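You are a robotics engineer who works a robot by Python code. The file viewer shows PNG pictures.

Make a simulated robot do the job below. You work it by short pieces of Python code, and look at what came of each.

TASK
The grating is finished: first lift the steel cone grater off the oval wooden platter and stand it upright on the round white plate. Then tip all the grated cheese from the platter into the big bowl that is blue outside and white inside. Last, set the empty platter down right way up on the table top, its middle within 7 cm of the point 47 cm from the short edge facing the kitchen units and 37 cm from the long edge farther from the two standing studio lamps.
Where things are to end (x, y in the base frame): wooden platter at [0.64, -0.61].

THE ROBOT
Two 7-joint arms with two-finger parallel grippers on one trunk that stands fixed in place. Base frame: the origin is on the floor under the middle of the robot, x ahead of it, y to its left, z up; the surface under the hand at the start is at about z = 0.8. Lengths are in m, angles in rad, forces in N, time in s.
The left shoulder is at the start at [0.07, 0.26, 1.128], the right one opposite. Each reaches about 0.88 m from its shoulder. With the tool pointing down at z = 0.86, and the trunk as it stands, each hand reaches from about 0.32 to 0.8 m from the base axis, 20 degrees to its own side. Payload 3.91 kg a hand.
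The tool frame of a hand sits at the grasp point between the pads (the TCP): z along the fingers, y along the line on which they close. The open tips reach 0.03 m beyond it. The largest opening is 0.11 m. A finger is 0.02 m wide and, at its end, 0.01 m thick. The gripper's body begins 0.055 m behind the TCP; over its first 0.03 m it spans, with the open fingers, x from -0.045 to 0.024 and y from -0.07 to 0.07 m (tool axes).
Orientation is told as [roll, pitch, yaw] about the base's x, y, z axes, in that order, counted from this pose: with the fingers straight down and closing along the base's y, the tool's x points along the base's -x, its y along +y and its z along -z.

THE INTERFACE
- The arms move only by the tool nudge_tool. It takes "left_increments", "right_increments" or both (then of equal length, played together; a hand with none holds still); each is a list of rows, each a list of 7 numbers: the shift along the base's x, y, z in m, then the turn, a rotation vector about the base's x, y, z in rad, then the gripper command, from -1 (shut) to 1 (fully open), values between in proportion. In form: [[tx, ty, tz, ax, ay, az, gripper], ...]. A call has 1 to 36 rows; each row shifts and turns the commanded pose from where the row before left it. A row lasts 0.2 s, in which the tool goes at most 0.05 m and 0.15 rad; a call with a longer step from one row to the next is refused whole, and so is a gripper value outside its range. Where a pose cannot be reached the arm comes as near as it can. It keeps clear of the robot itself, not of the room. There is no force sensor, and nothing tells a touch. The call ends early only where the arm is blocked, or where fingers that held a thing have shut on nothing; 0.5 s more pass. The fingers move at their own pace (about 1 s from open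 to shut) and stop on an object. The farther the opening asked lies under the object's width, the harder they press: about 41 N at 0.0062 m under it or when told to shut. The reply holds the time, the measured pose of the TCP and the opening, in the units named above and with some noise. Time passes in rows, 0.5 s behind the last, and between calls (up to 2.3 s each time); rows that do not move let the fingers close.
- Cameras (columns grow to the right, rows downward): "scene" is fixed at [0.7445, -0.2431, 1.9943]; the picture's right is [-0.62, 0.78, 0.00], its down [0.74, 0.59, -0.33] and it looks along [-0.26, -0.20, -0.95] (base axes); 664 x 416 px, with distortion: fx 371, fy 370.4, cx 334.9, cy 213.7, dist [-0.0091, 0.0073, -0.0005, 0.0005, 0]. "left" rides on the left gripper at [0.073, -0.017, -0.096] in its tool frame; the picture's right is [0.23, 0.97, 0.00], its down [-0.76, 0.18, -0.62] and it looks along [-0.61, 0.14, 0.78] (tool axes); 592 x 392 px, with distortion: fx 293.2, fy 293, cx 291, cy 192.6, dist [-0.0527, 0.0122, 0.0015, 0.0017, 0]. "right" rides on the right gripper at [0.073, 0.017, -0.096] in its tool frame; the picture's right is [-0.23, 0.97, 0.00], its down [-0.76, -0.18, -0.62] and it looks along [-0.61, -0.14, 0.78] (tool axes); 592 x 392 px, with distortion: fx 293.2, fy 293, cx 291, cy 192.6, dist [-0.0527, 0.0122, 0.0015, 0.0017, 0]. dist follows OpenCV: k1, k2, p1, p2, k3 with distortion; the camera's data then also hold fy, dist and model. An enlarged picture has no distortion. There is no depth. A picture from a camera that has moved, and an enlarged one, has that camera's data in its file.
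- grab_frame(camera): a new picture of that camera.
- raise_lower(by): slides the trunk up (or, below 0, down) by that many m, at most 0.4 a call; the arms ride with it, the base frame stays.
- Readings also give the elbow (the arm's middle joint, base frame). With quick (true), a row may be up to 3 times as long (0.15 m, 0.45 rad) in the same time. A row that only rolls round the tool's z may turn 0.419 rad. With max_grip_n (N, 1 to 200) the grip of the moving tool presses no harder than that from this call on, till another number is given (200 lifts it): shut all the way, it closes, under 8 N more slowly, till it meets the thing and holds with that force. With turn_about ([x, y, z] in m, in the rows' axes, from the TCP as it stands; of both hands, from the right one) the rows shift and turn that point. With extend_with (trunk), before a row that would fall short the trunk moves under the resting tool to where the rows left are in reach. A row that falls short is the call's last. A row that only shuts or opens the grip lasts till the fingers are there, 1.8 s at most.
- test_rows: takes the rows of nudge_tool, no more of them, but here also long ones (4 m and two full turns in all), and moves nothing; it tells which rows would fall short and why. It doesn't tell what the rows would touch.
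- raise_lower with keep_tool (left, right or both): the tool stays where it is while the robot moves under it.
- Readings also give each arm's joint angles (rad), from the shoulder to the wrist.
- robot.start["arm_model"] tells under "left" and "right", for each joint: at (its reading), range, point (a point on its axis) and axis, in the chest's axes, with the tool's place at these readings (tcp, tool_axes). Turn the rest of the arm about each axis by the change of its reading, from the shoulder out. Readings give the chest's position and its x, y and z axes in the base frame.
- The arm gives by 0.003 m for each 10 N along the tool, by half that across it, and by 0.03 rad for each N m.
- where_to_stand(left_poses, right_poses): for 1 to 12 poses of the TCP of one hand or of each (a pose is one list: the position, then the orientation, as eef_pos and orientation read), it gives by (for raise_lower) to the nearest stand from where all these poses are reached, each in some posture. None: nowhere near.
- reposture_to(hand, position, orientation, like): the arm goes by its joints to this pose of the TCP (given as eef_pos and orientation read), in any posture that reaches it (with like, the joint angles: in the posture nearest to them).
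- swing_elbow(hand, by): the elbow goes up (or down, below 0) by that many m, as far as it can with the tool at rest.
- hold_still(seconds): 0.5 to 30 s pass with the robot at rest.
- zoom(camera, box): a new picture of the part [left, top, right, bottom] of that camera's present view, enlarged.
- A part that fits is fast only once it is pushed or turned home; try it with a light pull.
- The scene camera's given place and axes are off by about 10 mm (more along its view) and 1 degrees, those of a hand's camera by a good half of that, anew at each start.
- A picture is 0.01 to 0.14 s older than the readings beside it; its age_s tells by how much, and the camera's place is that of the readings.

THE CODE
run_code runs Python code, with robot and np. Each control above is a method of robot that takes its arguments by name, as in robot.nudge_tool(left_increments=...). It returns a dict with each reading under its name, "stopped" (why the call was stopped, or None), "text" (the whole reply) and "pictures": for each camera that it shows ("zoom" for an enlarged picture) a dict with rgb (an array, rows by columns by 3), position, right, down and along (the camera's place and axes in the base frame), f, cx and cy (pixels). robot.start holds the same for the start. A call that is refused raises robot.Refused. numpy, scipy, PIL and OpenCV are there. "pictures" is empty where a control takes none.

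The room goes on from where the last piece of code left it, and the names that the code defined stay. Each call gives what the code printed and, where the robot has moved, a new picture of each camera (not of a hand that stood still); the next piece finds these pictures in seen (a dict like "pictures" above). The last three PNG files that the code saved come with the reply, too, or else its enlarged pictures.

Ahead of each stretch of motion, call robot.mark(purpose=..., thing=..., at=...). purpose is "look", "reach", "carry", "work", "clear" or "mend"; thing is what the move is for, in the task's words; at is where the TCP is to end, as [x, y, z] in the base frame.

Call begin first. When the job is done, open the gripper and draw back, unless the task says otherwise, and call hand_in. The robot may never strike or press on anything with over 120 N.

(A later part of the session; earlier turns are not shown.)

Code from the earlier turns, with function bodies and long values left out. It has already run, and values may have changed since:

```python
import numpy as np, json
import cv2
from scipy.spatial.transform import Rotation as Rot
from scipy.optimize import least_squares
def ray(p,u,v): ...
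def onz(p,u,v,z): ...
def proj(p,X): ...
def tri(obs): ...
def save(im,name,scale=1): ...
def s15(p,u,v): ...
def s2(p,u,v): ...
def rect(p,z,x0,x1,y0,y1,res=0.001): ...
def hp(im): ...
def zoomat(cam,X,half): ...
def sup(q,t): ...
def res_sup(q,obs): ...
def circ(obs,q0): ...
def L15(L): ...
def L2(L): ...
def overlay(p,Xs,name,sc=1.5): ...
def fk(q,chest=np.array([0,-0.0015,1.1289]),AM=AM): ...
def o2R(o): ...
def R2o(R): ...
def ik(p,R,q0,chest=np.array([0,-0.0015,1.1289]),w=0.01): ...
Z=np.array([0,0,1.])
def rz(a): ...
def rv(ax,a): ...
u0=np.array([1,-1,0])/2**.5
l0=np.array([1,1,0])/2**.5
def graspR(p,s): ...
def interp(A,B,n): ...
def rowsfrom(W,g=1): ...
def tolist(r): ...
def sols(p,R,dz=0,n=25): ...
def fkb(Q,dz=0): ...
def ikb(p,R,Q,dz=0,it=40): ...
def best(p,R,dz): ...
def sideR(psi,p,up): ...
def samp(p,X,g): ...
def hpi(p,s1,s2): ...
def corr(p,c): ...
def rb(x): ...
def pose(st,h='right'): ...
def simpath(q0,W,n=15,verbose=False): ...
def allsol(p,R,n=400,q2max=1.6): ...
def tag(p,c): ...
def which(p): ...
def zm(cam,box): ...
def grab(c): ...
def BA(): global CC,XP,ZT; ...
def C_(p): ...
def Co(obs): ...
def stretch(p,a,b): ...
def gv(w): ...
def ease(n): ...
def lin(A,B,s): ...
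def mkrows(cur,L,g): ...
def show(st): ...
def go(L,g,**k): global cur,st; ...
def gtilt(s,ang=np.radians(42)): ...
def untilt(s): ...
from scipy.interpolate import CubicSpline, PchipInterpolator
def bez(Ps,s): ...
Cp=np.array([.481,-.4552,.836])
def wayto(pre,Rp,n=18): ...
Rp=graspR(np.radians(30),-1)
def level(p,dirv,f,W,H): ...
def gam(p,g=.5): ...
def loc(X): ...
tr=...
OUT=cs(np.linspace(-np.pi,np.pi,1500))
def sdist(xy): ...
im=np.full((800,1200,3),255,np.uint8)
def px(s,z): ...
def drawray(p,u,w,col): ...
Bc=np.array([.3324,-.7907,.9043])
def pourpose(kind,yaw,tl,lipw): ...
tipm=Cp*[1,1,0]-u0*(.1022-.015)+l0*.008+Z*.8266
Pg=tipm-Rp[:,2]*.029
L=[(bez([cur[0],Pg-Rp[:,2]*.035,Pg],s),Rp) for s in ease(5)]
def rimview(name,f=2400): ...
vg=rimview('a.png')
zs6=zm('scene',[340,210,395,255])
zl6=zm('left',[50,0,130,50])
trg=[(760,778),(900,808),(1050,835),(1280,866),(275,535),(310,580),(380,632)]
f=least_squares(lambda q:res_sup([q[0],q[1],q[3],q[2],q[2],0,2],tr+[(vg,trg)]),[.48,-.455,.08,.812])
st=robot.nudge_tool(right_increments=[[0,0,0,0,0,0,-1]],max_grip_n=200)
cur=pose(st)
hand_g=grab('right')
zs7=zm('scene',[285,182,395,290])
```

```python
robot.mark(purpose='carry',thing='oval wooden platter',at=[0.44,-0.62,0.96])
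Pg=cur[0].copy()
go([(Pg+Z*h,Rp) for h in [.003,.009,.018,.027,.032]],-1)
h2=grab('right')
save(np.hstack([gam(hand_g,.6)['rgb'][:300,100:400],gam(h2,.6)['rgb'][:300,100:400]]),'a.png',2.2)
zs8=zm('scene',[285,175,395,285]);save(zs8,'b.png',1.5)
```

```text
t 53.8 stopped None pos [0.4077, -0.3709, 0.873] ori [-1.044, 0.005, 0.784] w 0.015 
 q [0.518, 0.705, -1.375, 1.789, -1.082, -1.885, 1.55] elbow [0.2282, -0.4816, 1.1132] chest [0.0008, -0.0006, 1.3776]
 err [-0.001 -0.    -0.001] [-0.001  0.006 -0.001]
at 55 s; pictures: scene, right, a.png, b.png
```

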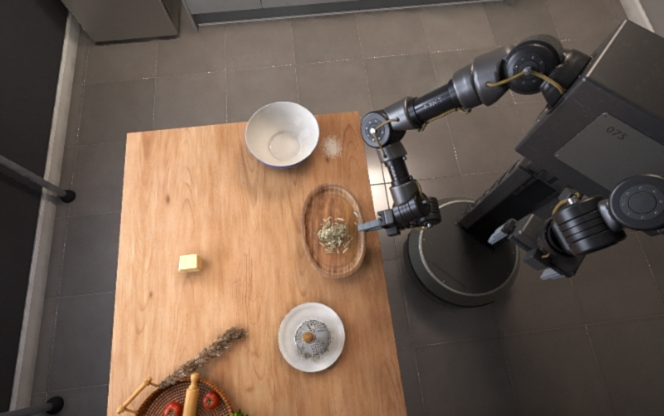

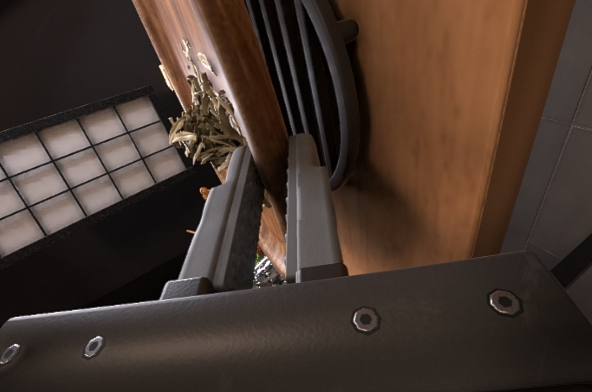

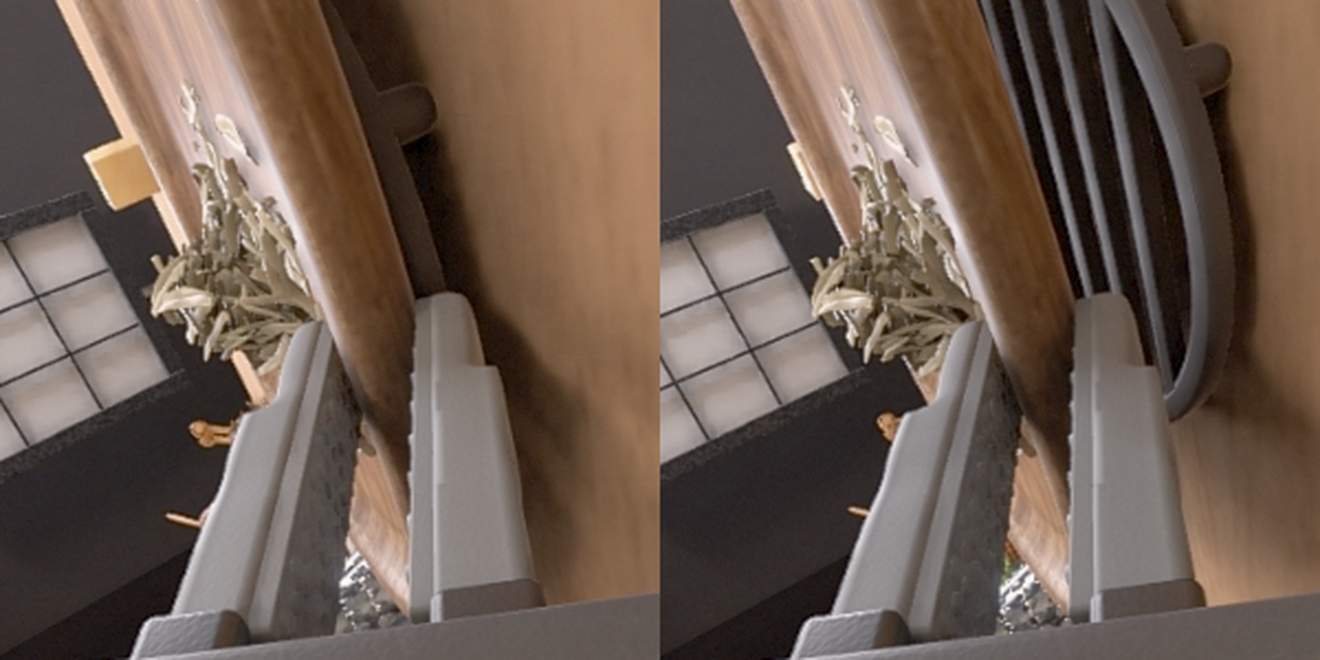

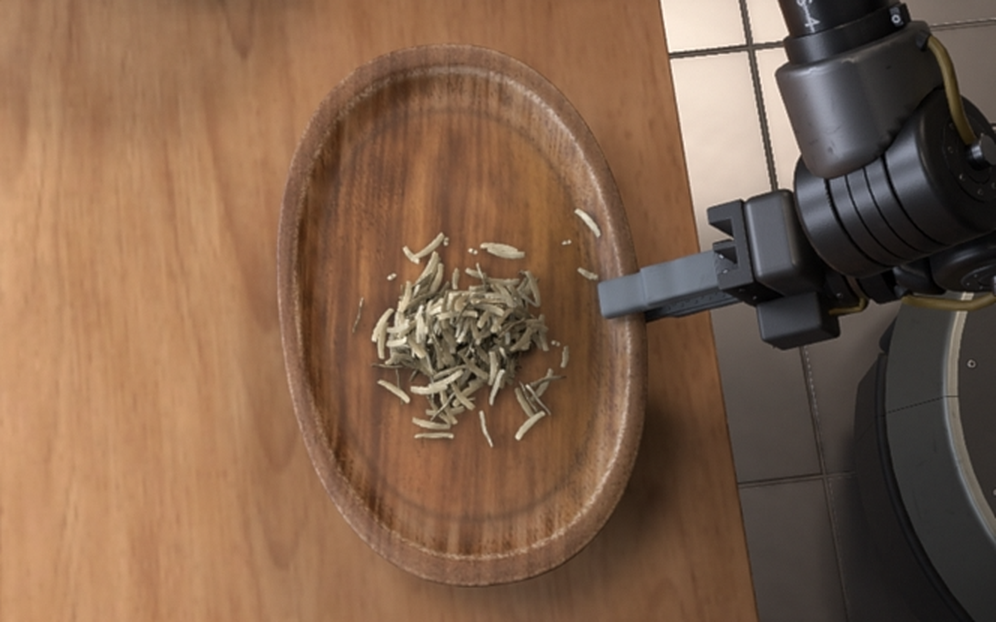

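```python
Rg_=Rp.copy()
C0=Cp*[1,1,0]
def platpts():
    P=[]
    for off,z in [(0.002,.835),(0,.839),(-.003,.826),(-.009,.8195),(-.04,.8195),(-.07,.8195)]:
        o=OUT[::15];n=np.linalg.norm(o,axis=1)[:,None];o=o*(1+off/n)
        P+= [C0+l0*a-u0*b+Z*z for a,b in o]
    for a in np.arange(-.14,.141,.006):
        for b in np.arange(-.09,.091,.006):
            if sdist((a,b))<-.009: P.append(C0+l0*a-u0*b+Z*.8195)
    return (np.array(P)-Pg)@Rg_
PT=platpts()
HT=np.array([[x,y,z] for x in np.linspace(-.045,.024,4) for y in np.linspace(-.058,.058,6) for z in(-.055,-.085,-.11)]+[[x,y,z] for x in np.linspace(.04,.11,4) for y in np.linspace(-.015,.05,4) for z in (-.075,-.1,-.135)]+[[x,.024,z] for x in(-.012,.012) for z in(.03,0,-.03)])
prof=np.array([[.055,.806],[.08,.825],[.1,.85],[.115,.88],[.123,.9043]]);prof=np.concatenate([np.linspace(a,b,15) for a,b in zip(prof,prof[1:])])
def clear(ps,T):
    X=ps[0]+T@ps[1].T;rzv=np.c_[np.linalg.norm(X[:,:2]-Bc[:2],axis=1),X[:,2]]
    return np.linalg.norm(rzv[:,None]-prof[None],axis=2).min()
lip=Cp-l0*.157
def pp(yaw,tl,fw,h,lat=.006):
    Rw=rz(yaw)@rv(u0,np.radians(tl));return (Bc+rz(yaw)@(-l0*fw+u0*lat)+Z*h+Rw@(Pg-lip),Rw@Rg_)
yaw=-.45
for tl in [0,10,15,20,25,30,40,50,60,75,90,105]:
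    print(tl,[(fw,[round(clear(pp(yaw,tl,fw,h),PT),3) for h in [.04,.025,.01,0,-.01,-.025]]) for fw in [-.02,0]],round(clear(pp(yaw,tl,0,.01),HT),3))
```

```text
0 [(-0.02, [np.float64(0.024), np.float64(0.009), np.float64(0.0), np.float64(0.001), np.float64(0.0), np.float64(0.0)]), (0, [np.float64(0.024), np.float64(0.009), np.float64(0.0), np.float64(0.001), np.float64(0.0), np.float64(0.0)])] 0.059
10 [(-0.02, [np.float64(0.035), np.float64(0.02), np.float64(0.006), np.float64(0.001), np.float64(0.0), np.float64(0.001)]), (0, [np.float64(0.037), np.float64(0.023), np.float64(0.008), np.float64(0.001), np.float64(0.0), np.float64(0.0)])] 0.058
15 [(-0.02, [np.float64(0.04), np.float64(0.026), np.float64(0.012), np.float64(0.003), np.float64(0.0), np.float64(0.001)]), (0, [np.float64(0.044), np.float64(0.029), np.float64(0.015), np.float64(0.006), np.float64(0.001), np.float64(0.0)])] 0.061
20 [(-0.02, [np.float64(0.045), np.float64(0.031), np.float64(0.017), np.float64(0.008), np.float64(0.001), np.float64(0.0)]), (0, [np.float64(0.05), np.float64(0.035), np.float64(0.022), np.float64(0.012), np.float64(0.004), np.float64(0.0)])] 0.066
25 [(-0.02, [np.float64(0.05), np.float64(0.036), np.float64(0.022), np.float64(0.013), np.float64(0.004), np.float64(0.0)]), (0, [np.float64(0.055), np.float64(0.041), np.float64(0.028), np.float64(0.019), np.float64(0.01), np.float64(0.001)])] 0.072
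30 [(-0.02, [np.float64(0.054), np.float64(0.04), np.float64(0.027), np.float64(0.018), np.float64(0.01), np.float64(0.001)]), (0, [np.float64(0.059), np.float64(0.046), np.float64(0.033), np.float64(0.025), np.float64(0.016), np.float64(0.004)])] 0.079
40 [(-0.02, [np.float64(0.061), np.float64(0.048), np.float64(0.036), np.float64(0.028), np.float64(0.02), np.float64(0.008)]), (0, [np.float64(0.068), np.float64(0.055), np.float64(0.043), np.float64(0.035), np.float64(0.027), np.float64(0.016)])] 0.087
50 [(-0.02, [np.float64(0.067), np.float64(0.055), np.float64(0.044), np.float64(0.036), np.float64(0.029), np.float64(0.018)]), (0, [np.float64(0.074), np.float64(0.063), np.float64(0.052), np.float64(0.044), np.float64(0.037), np.float64(0.027)])] 0.09
60 [(-0.02, [np.float64(0.073), np.float64(0.061), np.float64(0.05), np.float64(0.043), np.float64(0.037), np.float64(0.027)]), (0, [np.float64(0.079), np.float64(0.068), np.float64(0.058), np.float64(0.051), np.float64(0.044), np.float64(0.035)])] 0.091
75 [(-0.02, [np.float64(0.079), np.float64(0.068), np.float64(0.058), np.float64(0.051), np.float64(0.045), np.float64(0.037)]), (0, [np.float64(0.082), np.float64(0.072), np.float64(0.062), np.float64(0.056), np.float64(0.05), np.float64(0.042)])] 0.09
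90 [(-0.02, [np.float64(0.081), np.float64(0.07), np.float64(0.061), np.float64(0.055), np.float64(0.049), np.float64(0.041)]), (0, [np.float64(0.083), np.float64(0.073), np.float64(0.063), np.float64(0.057), np.float64(0.051), np.float64(0.043)])] 0.082
105 [(-0.02, [np.float64(0.081), np.float64(0.071), np.float64(0.062), np.float64(0.056), np.float64(0.05), np.float64(0.042)]), (0, [np.float64(0.083), np.float64(0.072), np.float64(0.062), np.float64(0.056), np.float64(0.05), np.float64(0.042)])] 0.072
at 55 s; pictures: none, as the robot has not moved
```

```python
TL=[8,20,30,40,50,60,75,90,110];FW=PchipInterpolator(TL,[-.045,-.012,-.002,0,0,0,0,0,0]);HH=PchipInterpolator(TL,[.04,.016,0,-.012,-.02,-.025,-.025,-.025,-.025])
def ppt(yaw,tl): return pp(yaw,tl,float(FW(tl)),float(HH(tl)))
def plan(yaw):
    E=ppt(yaw,8);a=Pg+Z*.032;L=[]
    n=15
    for k in range(1,n+1):
        t=k/n;s=t*t*(3-2*t)*.6+.4*t**1.5
        p=bez([a,a+[.035,-.02,.10],E[0]+[.05,.08,0],E[0]],s)
        L.append((p,rz(yaw*(t*t*(3-2*t)))@rv(u0,np.radians(8*max(0,(t-.7)/.3)**1.7))@Rg_))
    L+=[ppt(yaw,t_) for t_ in [12,16,20,24,28,31.5,35,38.5,42,45.5,49,53,57,61,65,68,70]]
    return L
Pset=Pg+np.array([.64-Cp[0],-.61-Cp[1],-.011])
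for yaw in [-.35,-.45,-.6]:
    L=plan(yaw);rows=np.array(mkrows(cur,L,-1))
    print(yaw,len(L),np.linalg.norm(rows[:,:3],axis=1).max(),np.round([clear(p,PT) for p in L],3),min(clear(p,HT) for p in L))
    print(robot.test_rows(right_increments=mkrows(cur,L+[ppt(yaw,100),pp(yaw,55,-.02,.04),(Pset+Z*.1,Rg_),(Pset,Rg_)],-1))['text'])
print(np.array([p for p,_ in plan(-.45)]))
```

```text
-0.35 32 0.0276678895270127 [0.095 0.09  0.084 0.076 0.069 0.062 0.055 0.048 0.043 0.043 0.044 0.043 0.04  0.035 0.03  0.027 0.025 0.025 0.024 0.024 0.024 0.025 0.025 0.027 0.028 0.03
 0.032 0.034 0.036 0.038 0.04  0.04 ] 0.0630597811864796
every row is in reach
-0.45 32 0.030363197558402666 [0.095 0.09  0.083 0.075 0.066 0.059 0.051 0.044 0.041 0.043 0.044 0.043 0.04  0.035 0.03  0.027 0.025 0.025 0.024 0.024 0.024 0.025 0.025 0.027 0.028 0.03
 0.032 0.034 0.036 0.038 0.04  0.04 ] 0.06305978118647963
every row is in reach
-0.6 32 0.034715678943777944 [0.095 0.089 0.081 0.072 0.062 0.054 0.045 0.039 0.039 0.043 0.044 0.043 0.04  0.035 0.03  0.027 0.025 0.025 0.024 0.024 0.024 0.025 0.025 0.027 0.028 0.03
 0.032 0.034 0.036 0.038 0.04  0.04 ] 0.0630597811864796
every row is in reach
[[ 0.411 -0.372  0.878]
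 [ 0.415 -0.375  0.887]
 [ 0.421 -0.38   0.9  ]
 [ 0.43  -0.39   0.914]
 [ 0.441 -0.404  0.928]
 [ 0.454 -0.422  0.941]
 [ 0.468 -0.445  0.951]
 [ 0.482 -0.47   0.96 ]
 [ 0.493 -0.498  0.965]
 [ 0.502 -0.525  0.969]
 [ 0.507 -0.552  0.971]
 [ 0.508 -0.575  0.972]
 [ 0.506 -0.596  0.973]
 [ 0.501 -0.612  0.973]
 [ 0.495 -0.623  0.973]
 [ 0.479 -0.629  0.976]
 [ 0.466 -0.633  0.979]
 [ 0.455 -0.637  0.982]
 [ 0.445 -0.641  0.986]
 [ 0.437 -0.644  0.99 ]
 [ 0.43  -0.646  0.994]
 [ 0.424 -0.648  0.997]
 [ 0.417 -0.65   1.001]
 [ 0.411 -0.653  1.006]
 [ 0.404 -0.655  1.01 ]
 [ 0.397 -0.658  1.014]
 [ 0.388 -0.661  1.018]
 [ 0.379 -0.664  1.022]
 [ 0.369 -0.667  1.027]
 [ 0.359 -0.671  1.032]
 [ 0.352 -0.673  1.035]
 [ 0.347 -0.675  1.037]]
at 55 s; pictures: scene
```

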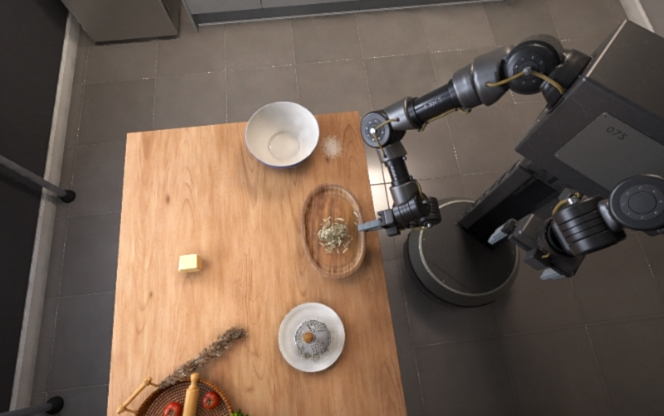

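```python
yaw=-.45;LL=plan(yaw)
robot.mark(purpose='carry',thing='oval wooden platter',at=LL[15][0].tolist())
go(LL[:16],-1)
h3=grab('right')
def outl(ps): return ps[0]+PT[100:200]@ps[1].T
zs9=zm('scene',[225,85,385,270]);overlay(C_(zs9),[outl(cur)],'b.png',2)
save(np.hstack([gam(h2,.6)['rgb'][:300,100:400],gam(h3,.6)['rgb'][:300,100:400]]),'a.png',2)
```

```text
t 58.3 stopped None pos [0.4803, -0.6296, 0.9752] ori [-1.051, -0.216, 0.334] w 0.015 
 q [0.696, 1.159, -1.271, 1.662, -0.541, -1.396, 1.251] elbow [0.1905, -0.5946, 1.2471] chest [-0.0001, -0.0012, 1.3774]
 err [ 0.001 -0.001 -0.   ] [-0.001 -0.007 -0.002]
at 59 s; pictures: scene, right, b.png, a.png
```

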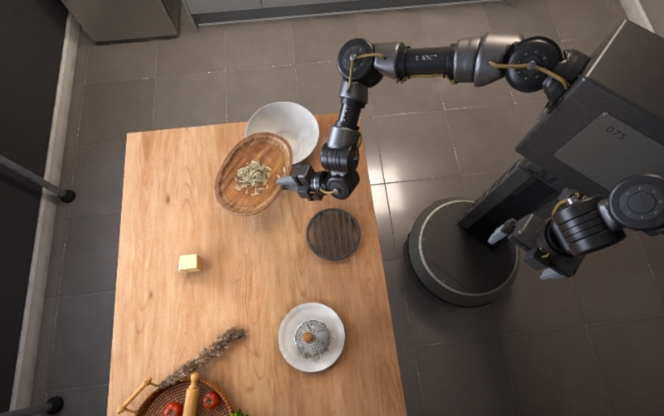

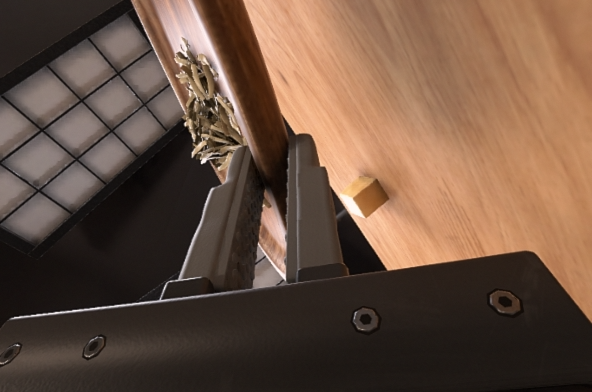

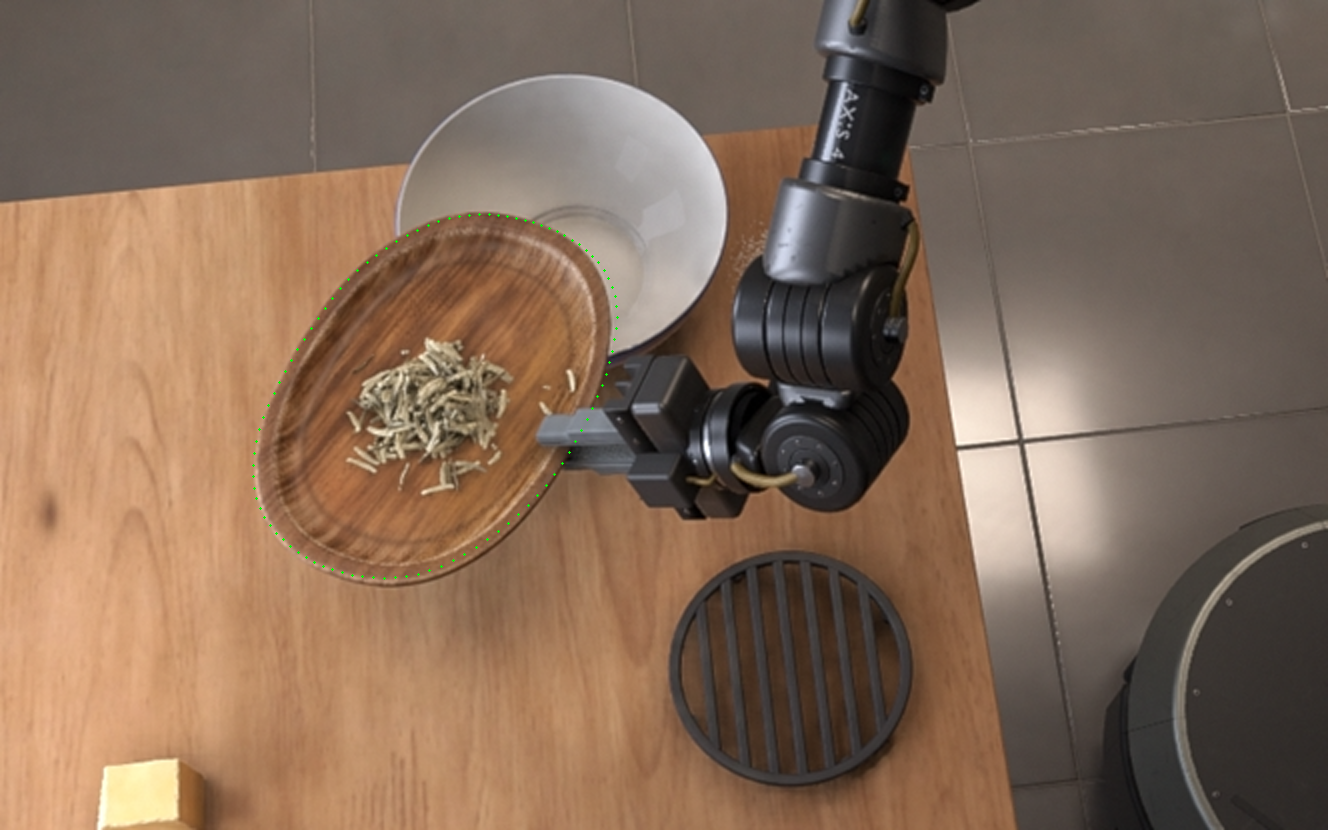

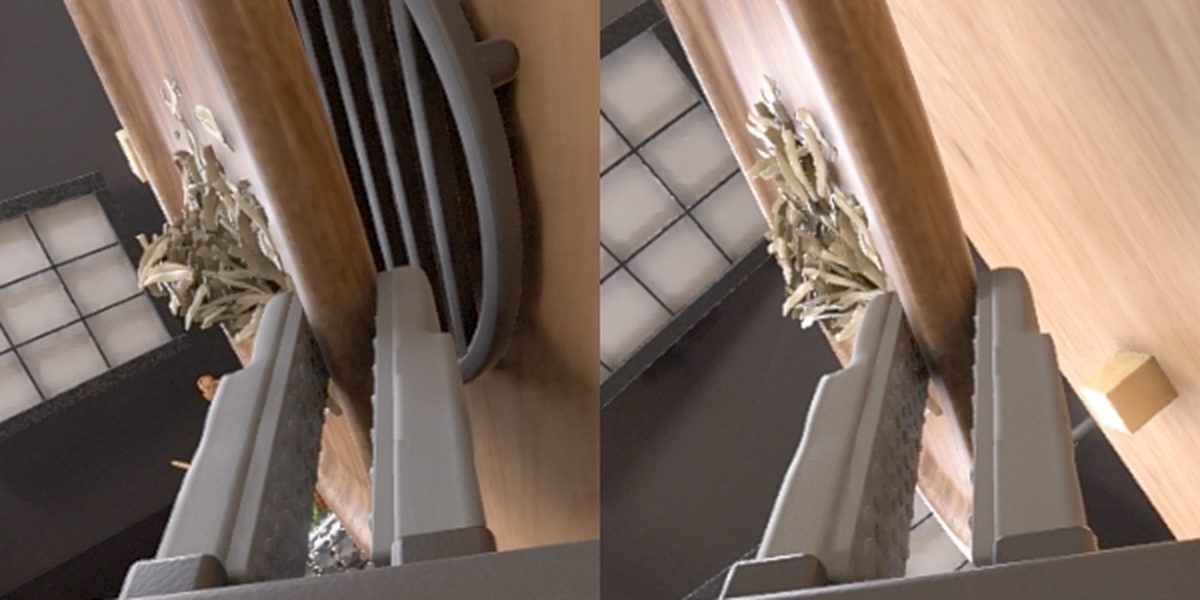

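```python
r=robot.test_rows(right_increments=mkrows(cur,LL[16:],-1))['text'];print(r)
assert r.startswith('every')
robot.mark(purpose='work',thing='grated cheese into the big bowl',at=LL[-1][0].tolist())
go(LL[16:],-1)
h4=grab('right')
zs10=zm('scene',[220,60,350,190]);overlay(C_(zs10),[outl(cur)],'b.png',2)
save(np.hstack([gam(h3,.6)['rgb'][:300,100:400],gam(h4,.6)['rgb'][:300,100:400]]),'a.png',2)
```

```text
every row is in reach
t 63.1 stopped None pos [0.3461, -0.6734, 1.0368] ori [-1.047, -1.215, 0.337] w 0.0138 
 q [-0.293, 1.316, -0.946, 1.85, 1.457, -0.747, 0.726] elbow [0.0524, -0.6196, 1.2572] chest [0.0002, -0.0007, 1.3779]
 err [-0.     0.002 -0.   ] [-0.002  0.006  0.002]
at 64 s; pictures: scene, right, b.png, a.png
```

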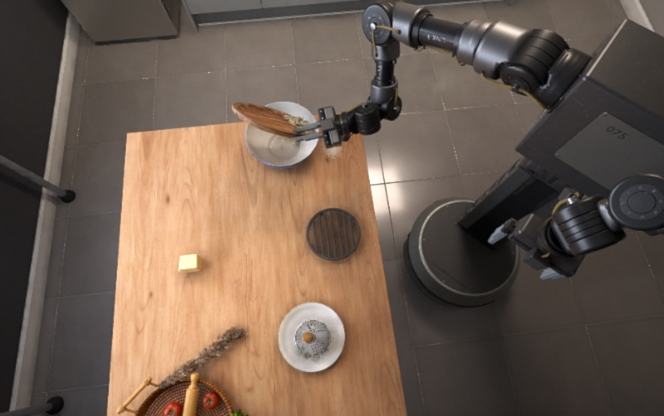

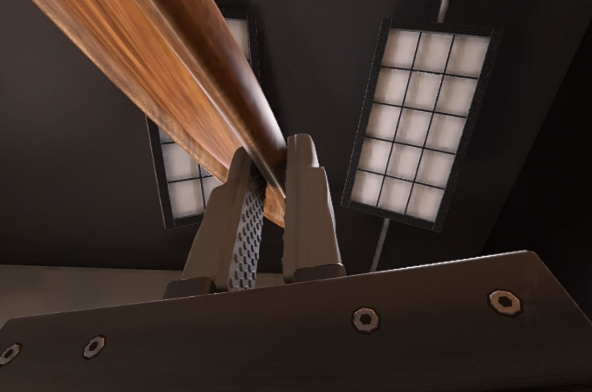

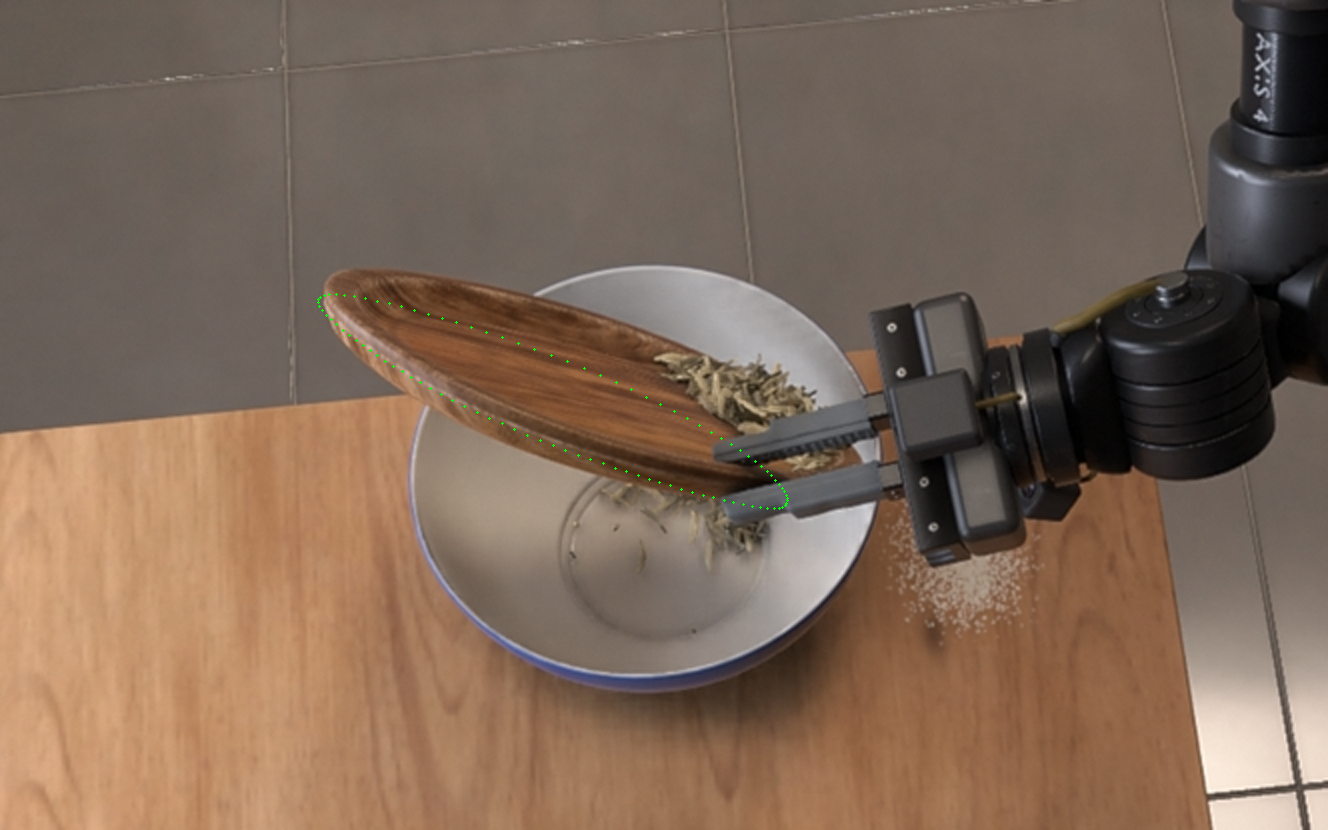

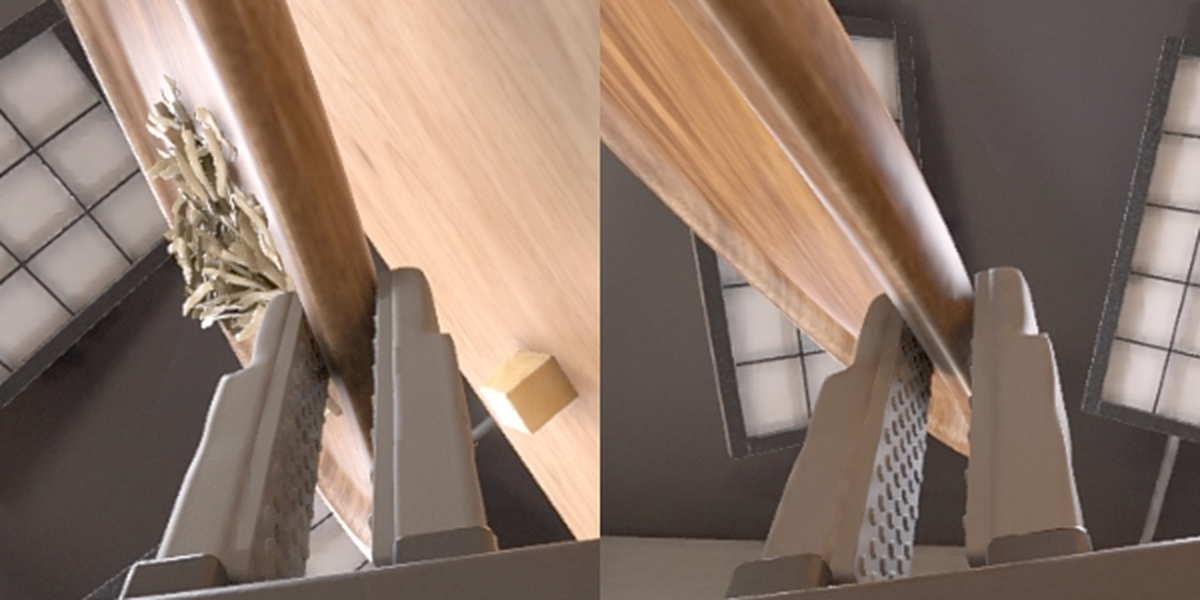

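```python
zs11=zm('scene',[228,92,345,172]);h5=grab('right')
save(gam(zs11,.8),'a.png',2);save(gam(h5,.6),'b.png',2)
zs12=zm('scene',[278,105,330,150]);save(gam(zs12,.8),'c.png',2)
print(np.abs(h5['rgb'].astype(float)-h4['rgb']).mean())
```

```text
1.6529118404118404
at 64 s; pictures: a.png, b.png, c.png
```

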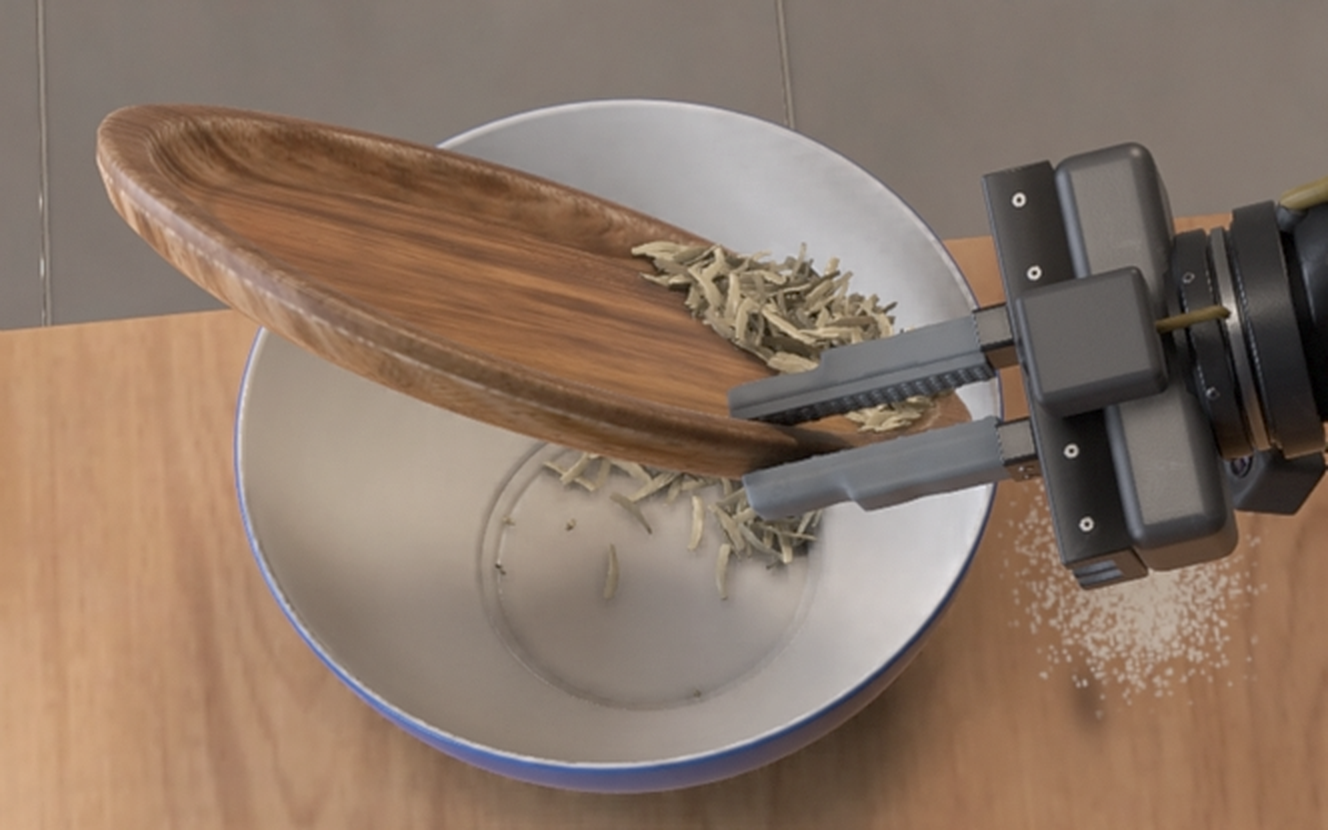

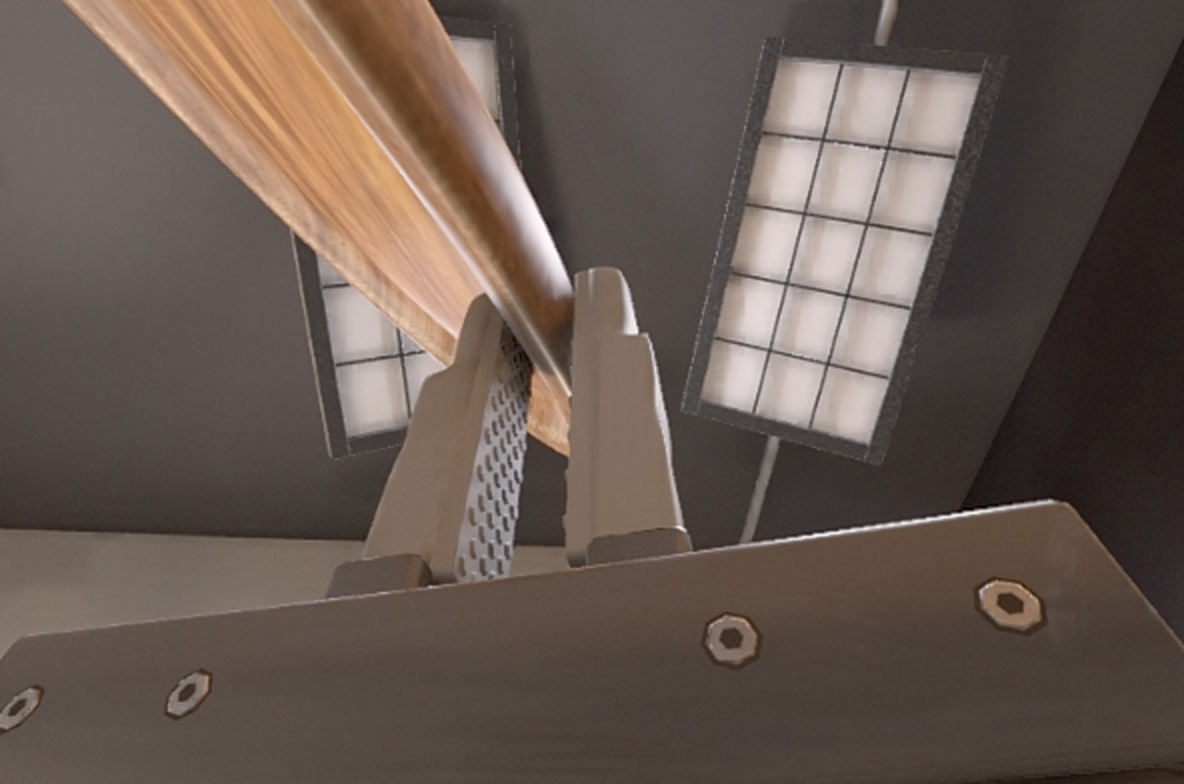

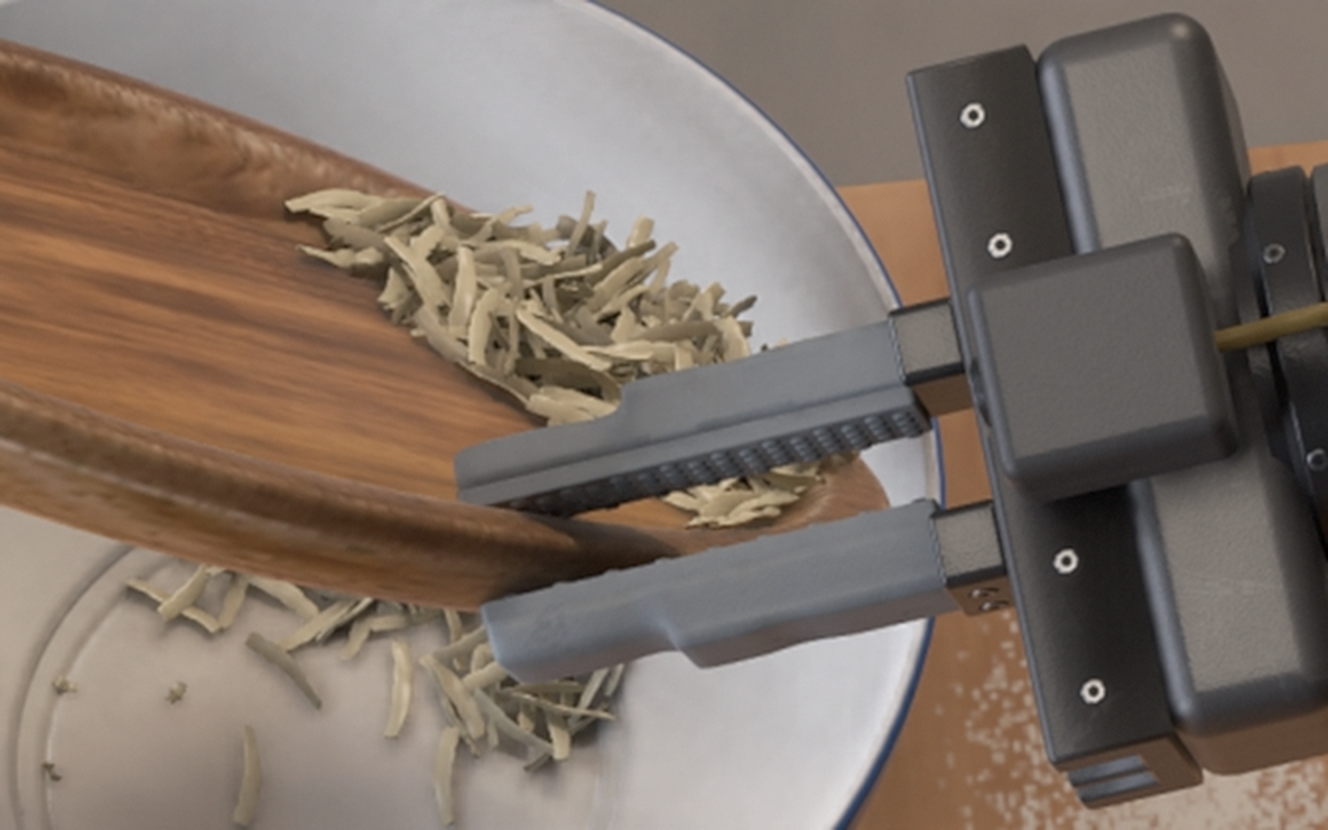

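```python
from scipy.spatial import ConvexHull
def model():
    P=[]
    o=OUT[::8]*[1.006,1]+[.001,0];n=np.linalg.norm(o,axis=1)[:,None]
    for off,z in [(0,.8345),(-.002,.838),(-.007,.8393),(-.0008,.831),(-.0035,.8258),(-.007,.8222),(-.013,.8197)]:
        oo=o*(1+off/n);P.append(np.c_[oo,np.full(len(o),z-.8197)])
    return np.concatenate(P)
PM=model()  # frame: x long axis (+l0), y toward the gripped side, z up, origin bottom middle
RM0=np.stack([l0,-u0,Z],1);OM0=C0+Z*.8197
rel0=(Rg_.T@(OM0-Pg),Rg_.T@RM0)
def comp(a,b): return (a[0]+a[1]@b[0],a[1]@b[1])
def inv(a): return (-a[1].T@a[0],a[1].T)
def fitsil(obs,init):
    N=[]
    for p,L in obs:
        p=C_(p);B=np.stack([p['right'],p['down'],p['along']],1);d=np.array([ray(p,u,v)[1]@B for u,v in L]);N.append((p['position'],B,d[:,:2]/d[:,2:]))
    def ps(x): return (init[0]+x[:3],Rot.from_rotvec(x[3:]).as_matrix()@init[1])
    def r(x):
        o,R=ps(x);X=o+PM@R.T;out=[]
        for c,B,xy in N:
            Cc=(X-c)@B;Cc=Cc[Cc[:,2]>.01];H=ConvexHull(Cc[:,:2]/Cc[:,2:]).equations
            out+=list((xy@H[:,:2].T+H[:,2]).max(1)*np.linalg.norm(o-c))
        return np.array(out)
    f=least_squares(r,np.zeros(6),diff_step=None,x_scale=[.01]*3+[.1]*3);return ps(f.x),f.fun
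def describe(M,cur):
    rel=comp(inv(cur),M)
    print('slip rotvec (tool, deg)',np.degrees(Rot.from_matrix(rel[1]@rel0[1].T).as_rotvec()))
    print('normal',M[1][:,2],'tilt',np.degrees(np.arccos(M[1][2,2])).round(1),'long',M[1][:,0],'centre',M[0],'g in platter',-M[1][2])
    X=M[0]+PM@M[1].T;i=X[:,2].argmin();print('lowest',X[i],'rel bowl',X[i]-Bc,PM[i],'clear',clear(M,PM))
    for sy in(-1,1):
        print(' tip corners in platter frame',[np.round(comp(inv(rel),(np.array([sx*.01,sy*.007,.029]),np.eye(3)))[0],4).tolist() for sx in(-1,1)])
    return rel
obs=[(zs11,L2([(97,145),(105,117),(145,104),(230,108),(330,124),(440,150),(560,184),(680,228),(112,200),(165,262),(260,324),(400,390),(520,434),(640,465),(735,477)])),(zs12,L2([(858,455),(880,478),(890,505)])),
(h5,L2([(66,0),(130,72),(200,145),(290,228),(370,302),(445,366),(535,437),(565,456),(430,0),(470,72),(510,150),(545,222),(570,280)]))]
M,res=fitsil(obs,comp(cur,rel0));print(np.round(res*1000,1))
rel1=describe(M,cur);print('nominal');describe(comp(cur,rel0),cur);print(cur[1])
print('bowl',[np.round(a,4).tolist() for a in [least_squares(lambda q:res_sup([q[0],q[1],.9043,q[2],q[2],0,2],Co([(zs11,L2([(630,99),(500,122),(260,332),(237,450),(275,590),(420,720),(620,767),(800,725),(940,600),(995,490),(945,250),(800,135)]))])),[.33,-.79,.12]).x]])
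overlay(C_(zs11),[M[0]+PM[:188]@M[1].T],'a.png',2)
```

```text
[  1.8   6.    5.7   4.9   4.8   5.3   6.4   6.1  -0.7   2.3   6.2   8.3   7.4   4.3  -0.4  -5.   -6.7  -9.9  18.3  11.6   3.8  -7.3 -16.3 -24.8  -5.4   3.1
  -9.   -2.7   3.3   8.7  12.5]
slip rotvec (tool, deg) [-5.314 29.918 16.698]
normal [-0.857 -0.396  0.329] tilt 70.8 long [ 0.489 -0.424  0.763] centre [ 0.368 -0.749  1.017] g in platter [-0.763 -0.557 -0.329]
lowest [ 0.297 -0.735  0.885] rel bowl [-0.035  0.056 -0.019] [-0.141 -0.051  0.011] clear 0.00236043378767553
 tip corners in platter frame [[-0.0026, 0.0575, -0.0109], [-0.0192, 0.0462, -0.0105]]
 tip corners in platter frame [[-0.0061, 0.0622, -0.0236], [-0.0227, 0.051, -0.0232]]
nominal
slip rotvec (tool, deg) [-0. -0. -0.]
normal [-0.885 -0.31   0.348] tilt 69.6 long [0.329 0.115 0.937] centre [ 0.399 -0.772  1.021] g in platter [-0.937 -0.    -0.348]
lowest [ 0.337 -0.792  0.879] rel bowl [ 0.005 -0.002 -0.026] [-0.156  0.001  0.011] clear 0.04271248018689067
 tip corners in platter frame [[0.0188, 0.082, 0.0135], [-0.0012, 0.082, 0.0135]]
 tip corners in platter frame [[0.0188, 0.089, 0.0013], [-0.0012, 0.089, 0.0013]]
[[-0.329  0.601  0.729]
 [-0.115  0.74  -0.662]
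 [-0.937 -0.302 -0.174]]
bowl [[0.3337, -0.7908, 0.123]]
at 64 s; pictures: a.png
```

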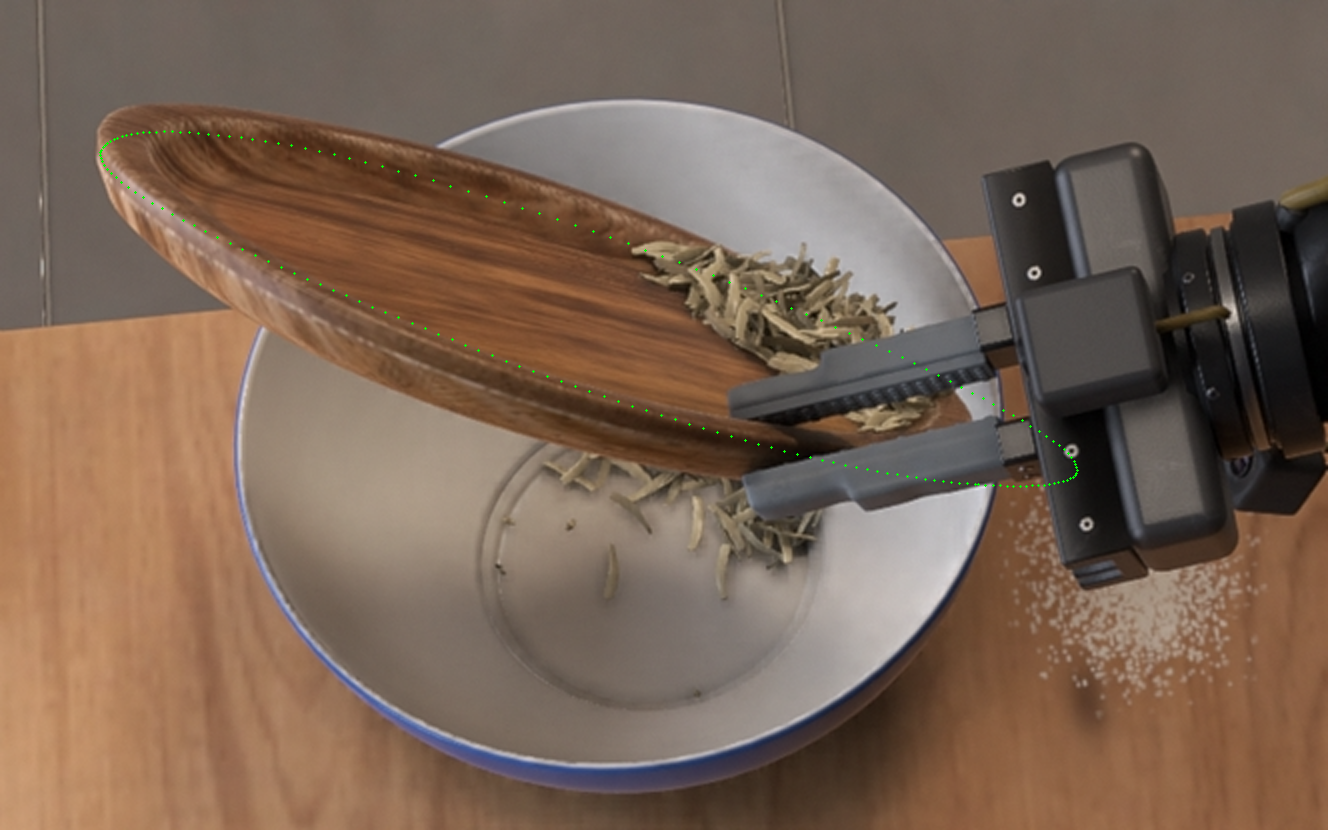

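```python
def pivot(rel,w,pv=np.array([0,0,.021])):
    R=Rot.from_rotvec(w).as_matrix();return (pv+R@(rel[0]-pv),R@rel[1])
print(h5['position'],cur[0]+cur[1]@[.073,.017,-.096])
out=[]
for w in [[0,.3,0],[0,.4,0],[.1,.3,0],[0,.3,.1],[.15,.4,-.1],[0,.2,-.1],[-.1,.4,0]]:
    M,res=fitsil(obs,comp(cur,pivot(rel0,w)));out.append((res.std(),M,res));print(w,np.sqrt((res**2).mean()))
_,M,res=min(out,key=lambda a:a[0]);print(np.round(res*1000,1))
rel1=describe(M,cur)
overlay(C_(zs11),[M[0]+PM[:188]@M[1].T,M[0]+PM[-188:]@M[1].T],'a.png',2);overlay(C_(gam(h5,.6)),[M[0]+PM[:188]@M[1].T,M[0]+PM[-188:]@M[1].T],'b.png',2)
```

```text
[ 0.261 -0.605  0.981] [ 0.262 -0.606  0.98 ]
[0, 0.3, 0] 0.0005990896248397738
[0, 0.4, 0] 0.0005990896248400008
[0.1, 0.3, 0] 0.0005990896248398202
[0, 0.3, 0.1] 0.008740473946242873
[0.15, 0.4, -0.1] 0.0005990896248397593
[0, 0.2, -0.1] 0.0005990896248397607
[-0.1, 0.4, 0] 0.0005990896248397611
[-0.7  0.9  0.2  0.3  0.3 -0.6 -0.7 -0.5 -0.8  0.8 -0.  -0.3  0.8  0.8 -0.2  0.3  0.4 -0.3 -0.9  0.9  1.5 -0.1 -0.6 -0.9 -0.3  0.5 -0.2  0.1 -0.  -0.1 -0.5]
slip rotvec (tool, deg) [13.857 23.4   -5.073]
normal [-0.787 -0.075  0.612] tilt 52.2 long [ 0.617 -0.135  0.776] centre [ 0.361 -0.778  1.003] g in platter [-0.776 -0.152 -0.612]
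lowest [ 0.263 -0.775  0.887] rel bowl [-0.07   0.016 -0.018] [-0.152 -0.017  0.006] clear 0.014910684576811302
 tip corners in platter frame [[0.0232, 0.0866, 0.0147], [0.0049, 0.0813, 0.0085]]
 tip corners in platter frame [[0.0237, 0.0964, 0.0047], [0.0054, 0.0911, -0.0014]]
at 64 s; pictures: a.png, b.png
```

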